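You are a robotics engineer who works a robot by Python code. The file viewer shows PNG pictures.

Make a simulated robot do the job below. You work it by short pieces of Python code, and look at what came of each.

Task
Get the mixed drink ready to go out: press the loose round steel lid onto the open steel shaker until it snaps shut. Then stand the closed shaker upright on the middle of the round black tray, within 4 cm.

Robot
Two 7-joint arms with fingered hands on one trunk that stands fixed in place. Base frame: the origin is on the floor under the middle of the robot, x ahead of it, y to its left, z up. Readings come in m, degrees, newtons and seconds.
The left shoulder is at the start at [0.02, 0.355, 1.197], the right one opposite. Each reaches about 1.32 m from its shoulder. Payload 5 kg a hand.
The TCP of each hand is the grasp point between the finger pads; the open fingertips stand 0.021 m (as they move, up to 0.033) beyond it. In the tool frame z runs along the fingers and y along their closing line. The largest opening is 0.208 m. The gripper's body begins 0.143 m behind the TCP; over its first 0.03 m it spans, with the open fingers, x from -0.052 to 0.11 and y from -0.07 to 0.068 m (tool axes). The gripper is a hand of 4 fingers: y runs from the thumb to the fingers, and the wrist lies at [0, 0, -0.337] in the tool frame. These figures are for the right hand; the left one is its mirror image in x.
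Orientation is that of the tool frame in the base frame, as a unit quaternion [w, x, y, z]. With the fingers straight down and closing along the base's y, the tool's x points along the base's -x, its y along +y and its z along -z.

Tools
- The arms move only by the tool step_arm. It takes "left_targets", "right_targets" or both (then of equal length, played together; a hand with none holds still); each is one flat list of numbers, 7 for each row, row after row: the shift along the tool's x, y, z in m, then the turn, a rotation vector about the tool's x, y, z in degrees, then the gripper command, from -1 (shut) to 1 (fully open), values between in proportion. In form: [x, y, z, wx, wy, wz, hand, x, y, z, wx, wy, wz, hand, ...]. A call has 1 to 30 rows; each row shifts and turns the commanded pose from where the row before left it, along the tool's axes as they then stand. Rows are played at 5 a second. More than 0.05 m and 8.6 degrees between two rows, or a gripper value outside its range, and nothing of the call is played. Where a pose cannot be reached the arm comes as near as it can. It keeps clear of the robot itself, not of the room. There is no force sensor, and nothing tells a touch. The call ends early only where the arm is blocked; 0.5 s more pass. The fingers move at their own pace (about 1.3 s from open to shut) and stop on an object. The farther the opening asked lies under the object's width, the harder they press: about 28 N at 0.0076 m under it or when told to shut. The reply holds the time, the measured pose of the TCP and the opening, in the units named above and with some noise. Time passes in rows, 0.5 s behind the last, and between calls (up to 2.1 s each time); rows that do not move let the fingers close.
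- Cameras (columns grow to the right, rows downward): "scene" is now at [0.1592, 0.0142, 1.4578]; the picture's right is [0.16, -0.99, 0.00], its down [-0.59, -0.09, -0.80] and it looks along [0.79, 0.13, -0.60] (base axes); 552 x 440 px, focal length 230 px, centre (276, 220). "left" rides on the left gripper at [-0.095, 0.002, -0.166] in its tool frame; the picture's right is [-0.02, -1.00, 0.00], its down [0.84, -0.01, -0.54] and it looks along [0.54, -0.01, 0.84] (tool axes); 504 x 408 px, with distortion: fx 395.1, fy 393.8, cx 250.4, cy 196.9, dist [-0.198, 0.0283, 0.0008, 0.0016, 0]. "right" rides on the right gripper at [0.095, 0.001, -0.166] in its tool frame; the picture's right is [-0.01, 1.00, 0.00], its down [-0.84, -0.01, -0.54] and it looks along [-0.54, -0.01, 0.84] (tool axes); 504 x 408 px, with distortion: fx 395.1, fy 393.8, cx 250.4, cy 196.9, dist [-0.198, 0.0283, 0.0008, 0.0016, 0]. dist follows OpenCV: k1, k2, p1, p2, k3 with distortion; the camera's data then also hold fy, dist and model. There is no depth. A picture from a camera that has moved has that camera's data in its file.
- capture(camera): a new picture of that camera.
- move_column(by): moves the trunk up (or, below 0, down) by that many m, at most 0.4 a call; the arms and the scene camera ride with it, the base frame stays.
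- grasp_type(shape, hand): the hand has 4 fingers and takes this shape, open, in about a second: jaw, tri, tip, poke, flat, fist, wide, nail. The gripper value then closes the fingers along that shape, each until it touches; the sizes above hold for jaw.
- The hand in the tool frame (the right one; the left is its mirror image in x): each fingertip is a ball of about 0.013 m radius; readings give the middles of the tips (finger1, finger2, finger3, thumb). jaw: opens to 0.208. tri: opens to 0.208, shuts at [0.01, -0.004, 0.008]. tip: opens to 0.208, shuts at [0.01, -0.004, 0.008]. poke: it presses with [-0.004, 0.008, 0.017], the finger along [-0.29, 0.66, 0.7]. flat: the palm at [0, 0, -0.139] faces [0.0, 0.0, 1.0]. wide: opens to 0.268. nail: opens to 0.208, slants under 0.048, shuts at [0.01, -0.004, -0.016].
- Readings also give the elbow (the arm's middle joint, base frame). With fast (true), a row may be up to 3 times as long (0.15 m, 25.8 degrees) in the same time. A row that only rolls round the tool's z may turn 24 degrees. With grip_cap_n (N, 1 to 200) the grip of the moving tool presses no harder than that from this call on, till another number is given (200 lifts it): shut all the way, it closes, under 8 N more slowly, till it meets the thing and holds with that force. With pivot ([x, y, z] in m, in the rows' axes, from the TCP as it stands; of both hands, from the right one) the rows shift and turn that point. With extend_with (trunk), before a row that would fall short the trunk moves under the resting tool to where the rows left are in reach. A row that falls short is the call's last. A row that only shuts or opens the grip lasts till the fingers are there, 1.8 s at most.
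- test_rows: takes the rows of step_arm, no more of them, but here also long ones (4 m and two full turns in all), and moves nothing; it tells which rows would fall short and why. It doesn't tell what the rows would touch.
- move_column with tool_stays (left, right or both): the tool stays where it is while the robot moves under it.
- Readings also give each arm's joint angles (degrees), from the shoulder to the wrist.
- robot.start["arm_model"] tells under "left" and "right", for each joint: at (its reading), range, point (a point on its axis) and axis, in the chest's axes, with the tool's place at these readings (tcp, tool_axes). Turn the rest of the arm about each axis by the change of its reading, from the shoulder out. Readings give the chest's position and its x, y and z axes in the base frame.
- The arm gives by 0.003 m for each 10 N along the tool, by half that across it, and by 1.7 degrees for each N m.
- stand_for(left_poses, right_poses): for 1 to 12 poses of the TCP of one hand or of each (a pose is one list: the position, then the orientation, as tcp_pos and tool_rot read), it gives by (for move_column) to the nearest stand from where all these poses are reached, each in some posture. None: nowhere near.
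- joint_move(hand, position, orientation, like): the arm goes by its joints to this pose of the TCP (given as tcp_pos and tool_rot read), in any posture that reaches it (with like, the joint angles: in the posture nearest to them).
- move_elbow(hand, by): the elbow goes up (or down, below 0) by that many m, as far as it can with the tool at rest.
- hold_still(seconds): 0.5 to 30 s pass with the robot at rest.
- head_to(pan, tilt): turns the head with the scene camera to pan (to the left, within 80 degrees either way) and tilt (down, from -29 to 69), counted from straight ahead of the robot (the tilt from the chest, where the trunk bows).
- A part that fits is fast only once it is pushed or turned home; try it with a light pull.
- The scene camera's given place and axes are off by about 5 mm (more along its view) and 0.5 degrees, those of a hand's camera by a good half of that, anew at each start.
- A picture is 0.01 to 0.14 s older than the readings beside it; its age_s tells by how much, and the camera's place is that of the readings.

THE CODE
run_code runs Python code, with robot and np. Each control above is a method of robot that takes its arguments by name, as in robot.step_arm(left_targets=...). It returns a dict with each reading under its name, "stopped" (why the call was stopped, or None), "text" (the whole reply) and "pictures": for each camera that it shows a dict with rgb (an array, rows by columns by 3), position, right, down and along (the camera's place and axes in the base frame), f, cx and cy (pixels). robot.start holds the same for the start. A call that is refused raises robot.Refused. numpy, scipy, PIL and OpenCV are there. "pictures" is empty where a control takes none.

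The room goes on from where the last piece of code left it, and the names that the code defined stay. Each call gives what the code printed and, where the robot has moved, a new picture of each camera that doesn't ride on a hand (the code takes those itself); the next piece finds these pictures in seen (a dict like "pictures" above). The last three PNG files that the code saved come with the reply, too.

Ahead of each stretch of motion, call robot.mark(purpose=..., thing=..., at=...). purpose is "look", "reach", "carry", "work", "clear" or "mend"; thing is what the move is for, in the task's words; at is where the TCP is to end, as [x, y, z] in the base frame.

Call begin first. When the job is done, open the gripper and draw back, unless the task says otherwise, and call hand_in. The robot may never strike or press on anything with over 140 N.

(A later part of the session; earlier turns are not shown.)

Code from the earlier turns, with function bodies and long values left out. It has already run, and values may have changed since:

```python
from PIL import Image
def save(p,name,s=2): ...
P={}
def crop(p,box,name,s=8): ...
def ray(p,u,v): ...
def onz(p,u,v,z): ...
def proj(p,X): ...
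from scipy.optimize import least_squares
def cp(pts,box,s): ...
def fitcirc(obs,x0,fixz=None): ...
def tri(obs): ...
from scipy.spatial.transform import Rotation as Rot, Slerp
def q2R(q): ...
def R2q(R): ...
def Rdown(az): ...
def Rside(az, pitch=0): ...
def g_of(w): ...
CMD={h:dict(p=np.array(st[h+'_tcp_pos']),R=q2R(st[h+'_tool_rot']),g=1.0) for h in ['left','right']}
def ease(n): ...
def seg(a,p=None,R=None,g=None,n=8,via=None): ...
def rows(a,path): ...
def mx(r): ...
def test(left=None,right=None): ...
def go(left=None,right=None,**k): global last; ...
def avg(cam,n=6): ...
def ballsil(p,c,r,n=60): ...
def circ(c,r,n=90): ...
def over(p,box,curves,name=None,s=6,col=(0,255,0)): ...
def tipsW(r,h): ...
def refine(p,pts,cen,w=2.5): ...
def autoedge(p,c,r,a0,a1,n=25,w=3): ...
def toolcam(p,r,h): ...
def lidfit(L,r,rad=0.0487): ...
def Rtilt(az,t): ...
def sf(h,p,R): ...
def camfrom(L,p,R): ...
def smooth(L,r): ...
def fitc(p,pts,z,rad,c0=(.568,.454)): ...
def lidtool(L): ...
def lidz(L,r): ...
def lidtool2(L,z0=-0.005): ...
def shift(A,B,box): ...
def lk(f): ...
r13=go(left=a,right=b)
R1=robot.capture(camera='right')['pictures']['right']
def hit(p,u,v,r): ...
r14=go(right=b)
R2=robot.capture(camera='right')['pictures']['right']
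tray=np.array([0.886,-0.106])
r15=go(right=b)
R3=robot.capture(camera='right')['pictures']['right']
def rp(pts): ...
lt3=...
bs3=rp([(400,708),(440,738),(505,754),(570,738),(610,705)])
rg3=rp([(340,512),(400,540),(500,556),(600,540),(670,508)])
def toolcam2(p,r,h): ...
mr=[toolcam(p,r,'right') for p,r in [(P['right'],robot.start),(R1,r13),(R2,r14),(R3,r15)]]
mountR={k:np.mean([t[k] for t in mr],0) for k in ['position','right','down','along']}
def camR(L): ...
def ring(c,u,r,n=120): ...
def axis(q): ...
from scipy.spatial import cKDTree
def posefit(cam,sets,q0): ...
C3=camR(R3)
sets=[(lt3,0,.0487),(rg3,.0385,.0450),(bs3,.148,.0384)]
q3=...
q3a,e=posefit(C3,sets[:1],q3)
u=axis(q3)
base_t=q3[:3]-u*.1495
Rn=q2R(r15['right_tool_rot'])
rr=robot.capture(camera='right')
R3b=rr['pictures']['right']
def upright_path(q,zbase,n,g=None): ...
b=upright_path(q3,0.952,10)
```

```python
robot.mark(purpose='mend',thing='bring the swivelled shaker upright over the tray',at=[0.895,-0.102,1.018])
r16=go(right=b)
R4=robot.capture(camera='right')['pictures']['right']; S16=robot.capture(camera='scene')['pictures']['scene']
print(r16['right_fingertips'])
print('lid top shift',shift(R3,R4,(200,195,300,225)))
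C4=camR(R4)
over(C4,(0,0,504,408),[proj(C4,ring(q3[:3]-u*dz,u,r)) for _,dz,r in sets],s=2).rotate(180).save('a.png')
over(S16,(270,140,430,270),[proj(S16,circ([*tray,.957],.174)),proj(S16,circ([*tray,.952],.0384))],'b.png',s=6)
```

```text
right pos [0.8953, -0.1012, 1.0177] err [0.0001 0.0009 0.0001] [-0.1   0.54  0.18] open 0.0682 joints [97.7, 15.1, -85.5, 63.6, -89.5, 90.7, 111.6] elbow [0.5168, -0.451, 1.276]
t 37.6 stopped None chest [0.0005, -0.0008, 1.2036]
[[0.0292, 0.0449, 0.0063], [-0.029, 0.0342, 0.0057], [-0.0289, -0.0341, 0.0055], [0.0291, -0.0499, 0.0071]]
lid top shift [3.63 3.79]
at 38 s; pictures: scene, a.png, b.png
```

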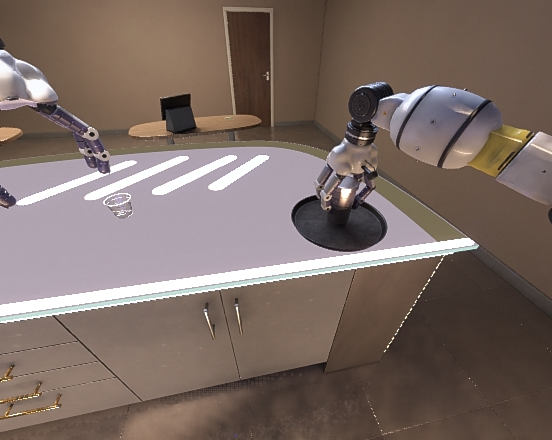

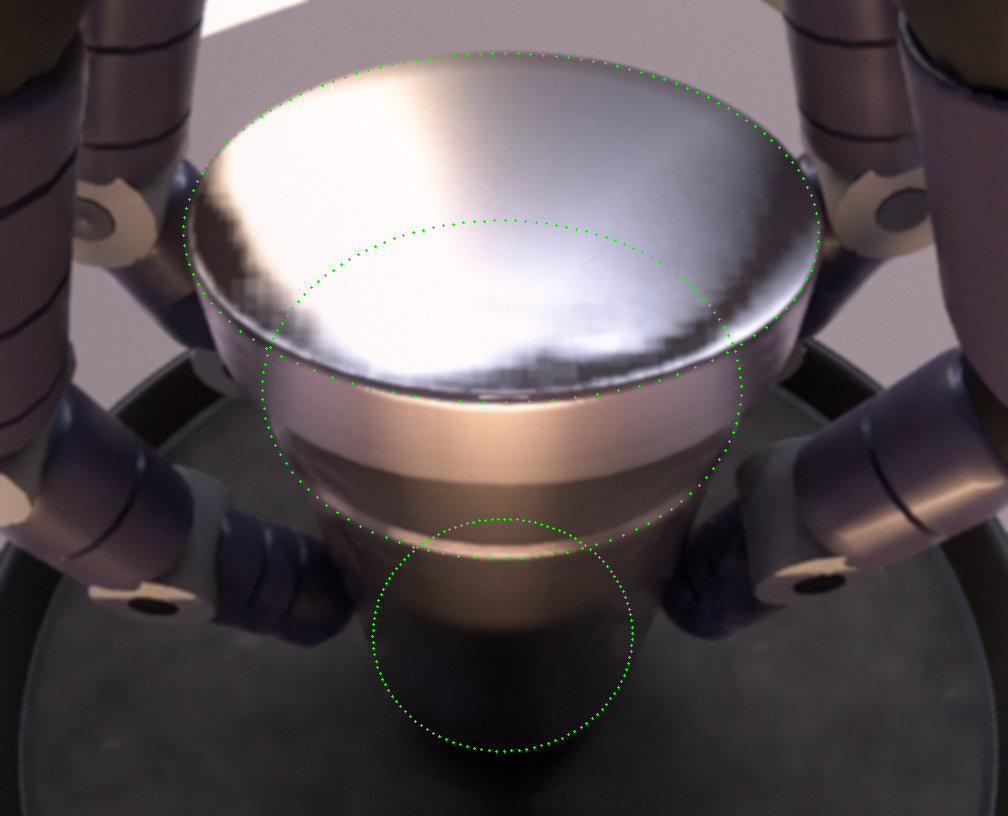

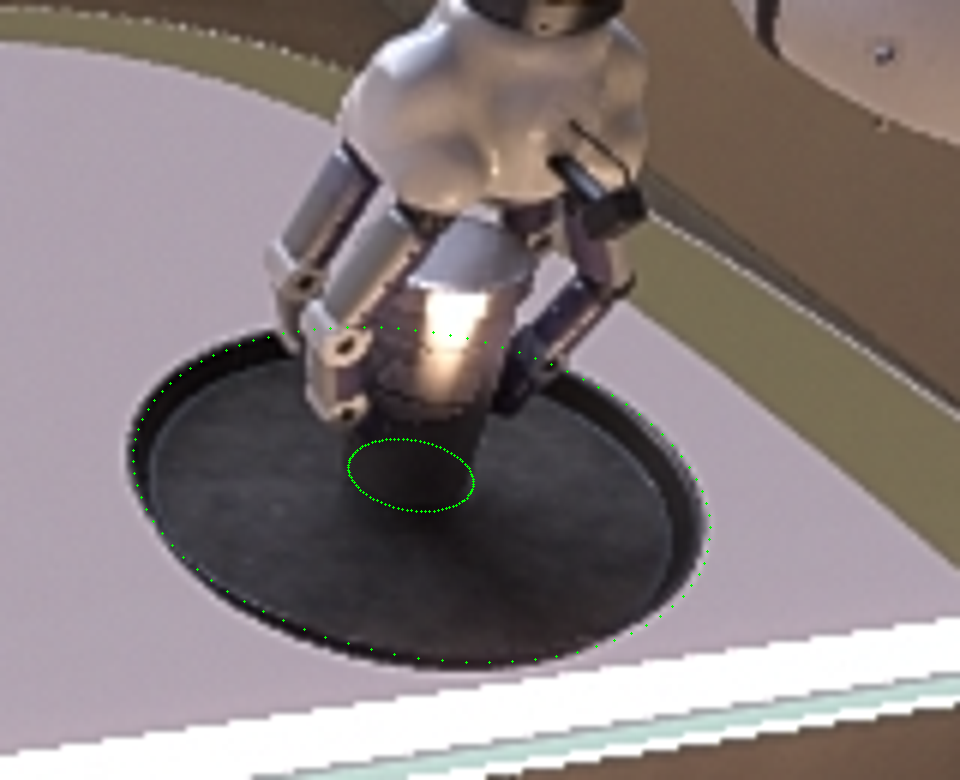

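```python
p16=CMD['right']['p'].copy()
robot.mark(purpose='carry',thing='stand the closed shaker on the middle of the tray',at=[0.895,-0.102,1.002])
r17=go(right=seg(CMD['right'],p16+[0,0,-0.0175],None,None,n=4))
R5=robot.capture(camera='right')['pictures']['right']
print(r17['right_fingertips'],'cam z',R4['position'][2],R5['position'][2],'chest',r16['chest position'],r17['chest position'])
C5=camR(R5)
over(C5,(0,0,504,408),[proj(C5,ring(q3[:3]-u*dz,u,r)) for _,dz,r in sets],s=2).rotate(180).save('a.png')
```

```text
right pos [0.8948, -0.1026, 1.0018] err [-0.0004 -0.0005  0.0017] [-0.1   0.07  0.05] open 0.0682 joints [96.9, 15.6, -85.9, 64.6, -90.2, 89.7, 112.1] elbow [0.5193, -0.4581, 1.2657]
t 38.9 stopped None chest [0.0003, -0.0008, 1.2037]
[[0.0292, 0.0449, 0.0063], [-0.029, 0.0342, 0.0057], [-0.0284, -0.0346, 0.0061], [0.0291, -0.0499, 0.0071]] cam z 1.1664 1.1508 chest [0.0005, -0.0008, 1.2036] [0.0003, -0.0008, 1.2037]
at 39 s; pictures: scene, a.png
```

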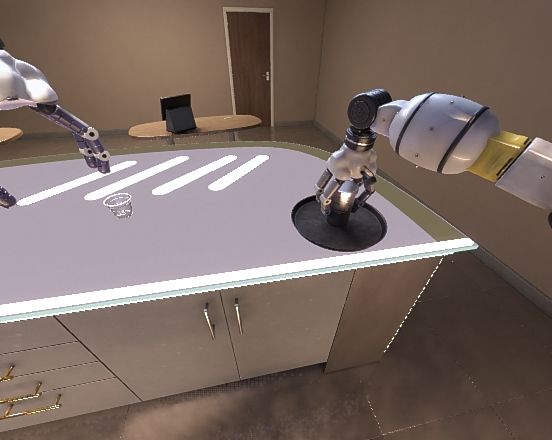

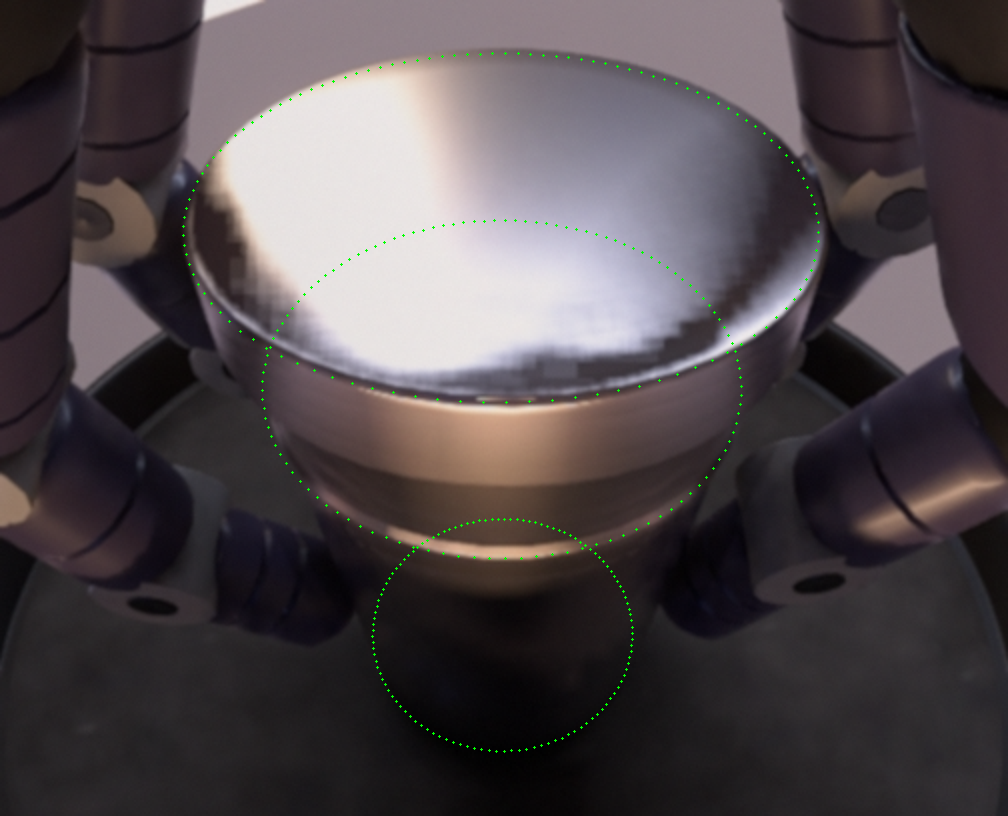

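```python
p17=CMD['right']['p'].copy()
b=seg(CMD['right'],p17+[0,0,0.001],None,g_of(0.15),n=6)
b+=seg(b[-1],[0.745,-0.175,1.18],None,g_of(0.19),n=10,via=[p17+[-0.015,-0.008,0.17]])
test(right=b)
robot.mark(purpose='clear',thing='closed shaker on the tray',at=[0.745,-0.175,1.18])
r18=go(right=b)
R6=robot.capture(camera='right')['pictures']['right']; S18=robot.capture(camera='scene')['pictures']['scene']
over(R6,(0,0,504,408),[],s=2).rotate(180).save('a.png')
over(S18,(270,140,430,270),[],'b.png',s=6)
```

```text
{'right_targets': (16, np.float64(0.0313), np.float64(0.0))}
every row is in reach
right fingertips at the last pose, as now bent (base frame): [[0.701, -0.147, 1.169], [0.757, -0.131, 1.178], [0.788, -0.192, 1.179], [0.744, -0.231, 1.169]]
right pos [0.745, -0.1752, 1.1812] err [ 0.     -0.0002  0.0012] [-0.1   0.07  0.05] open 0.1896 joints [107.9, 29.3, -79.9, 87.5, -80.1, 101.4, 123.5] elbow [0.4581, -0.5739, 1.3512]
t 49.6 stopped None chest [0.0005, -0.0007, 1.2032]
at 50 s; pictures: scene, a.png, b.png
```

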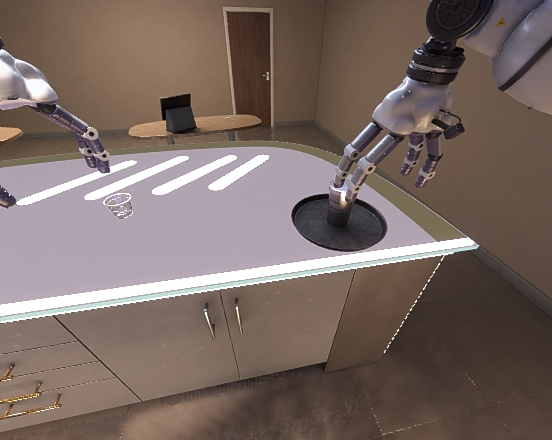

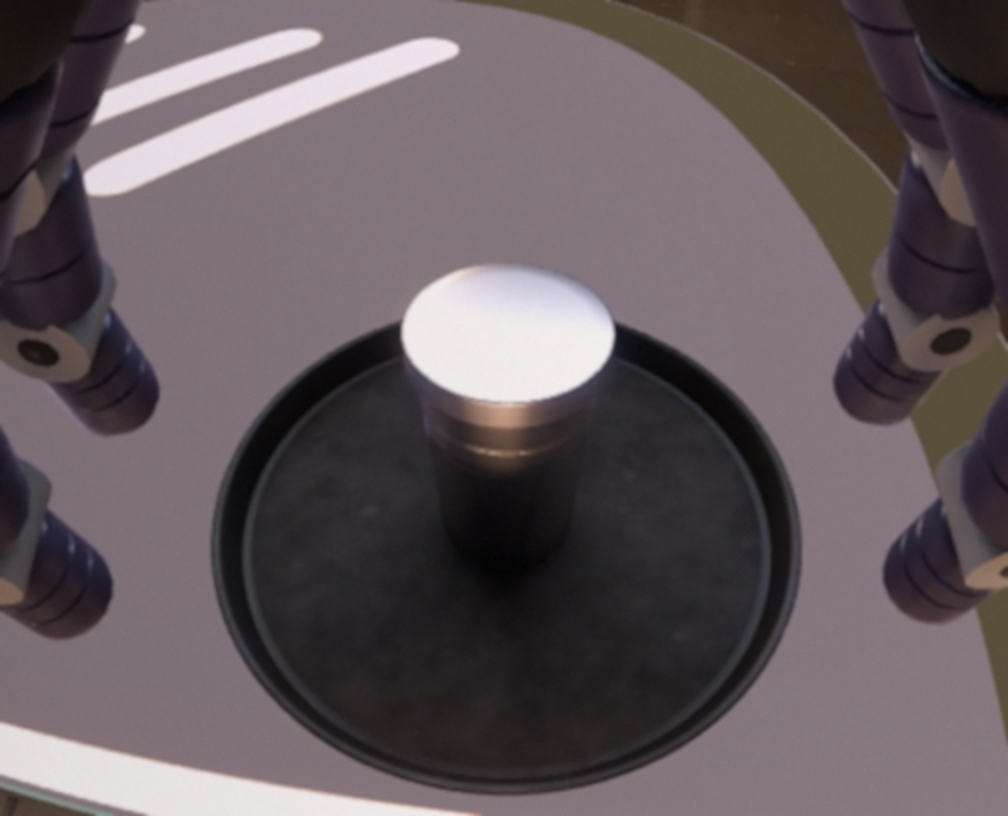

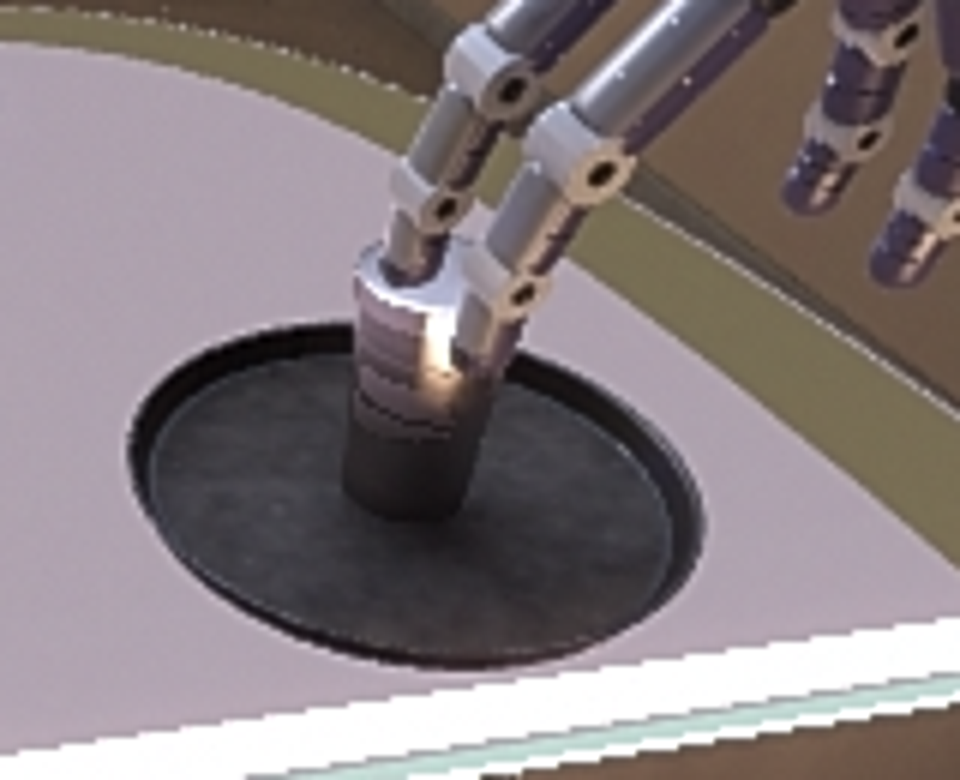

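```python
trf=rp([(212,545),(228,470),(275,400),(340,347),(395,320),(620,322),(690,357),(755,420),(792,490),(802,550),(785,630),(735,705),(650,765),(580,787),(505,795),(420,785),(340,755),(270,695),(225,620)])
ltf=rp([(401,335),(415,300),(455,273),(505,263),(560,274),(600,300),(616,338),(600,372),(560,396),(508,404),(455,395),(415,368)])
print('tray',fitcirc([(R6,trf)],[.886,-.106,.957,.174],.957))
s=least_squares(lambda x:[np.hypot(*(onz(R6,u_,v_,x[2])[:2]-x[:2]))-.0487 for u_,v_ in ltf],[.886,-.106,1.086]); print('lid',s.x.round(4),np.std(s.fun))
print('glass shift',shift(P['scene'],S18,(100,188,134,204)),'tray edge shift',shift(P['scene'],S18,(288,200,310,235)))
L19=robot.capture(camera='left')['pictures']['left']; save(L19,'L19.png')
over(S18,(60,130,480,320),[],'b.png',s=3)
```

```text
tray (array([ 0.88584783, -0.10784885,  0.95571144,  0.17360874]), np.float64(0.001135086109799241))
lid [ 0.8825 -0.1095  1.0904] 0.0004363887382673476
glass shift [0.57 1.38] tray edge shift [-0.08  1.29]
at 50 s; pictures: L19.png, b.png
```

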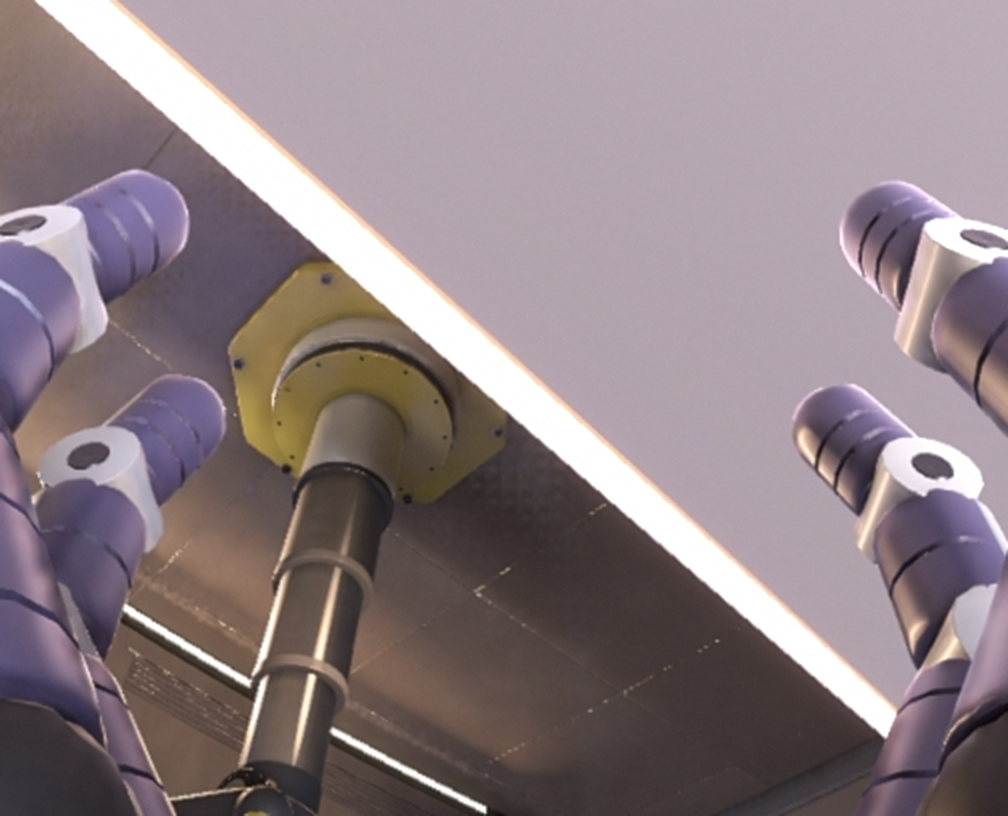

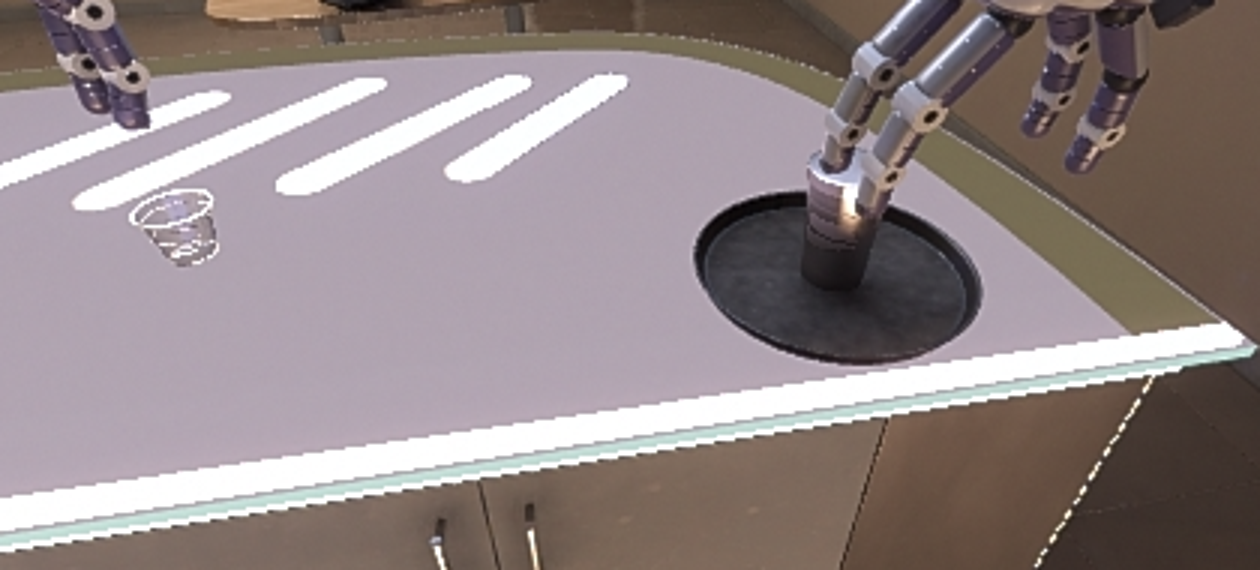

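Request:
hand_in()

```text
Handed in.
```

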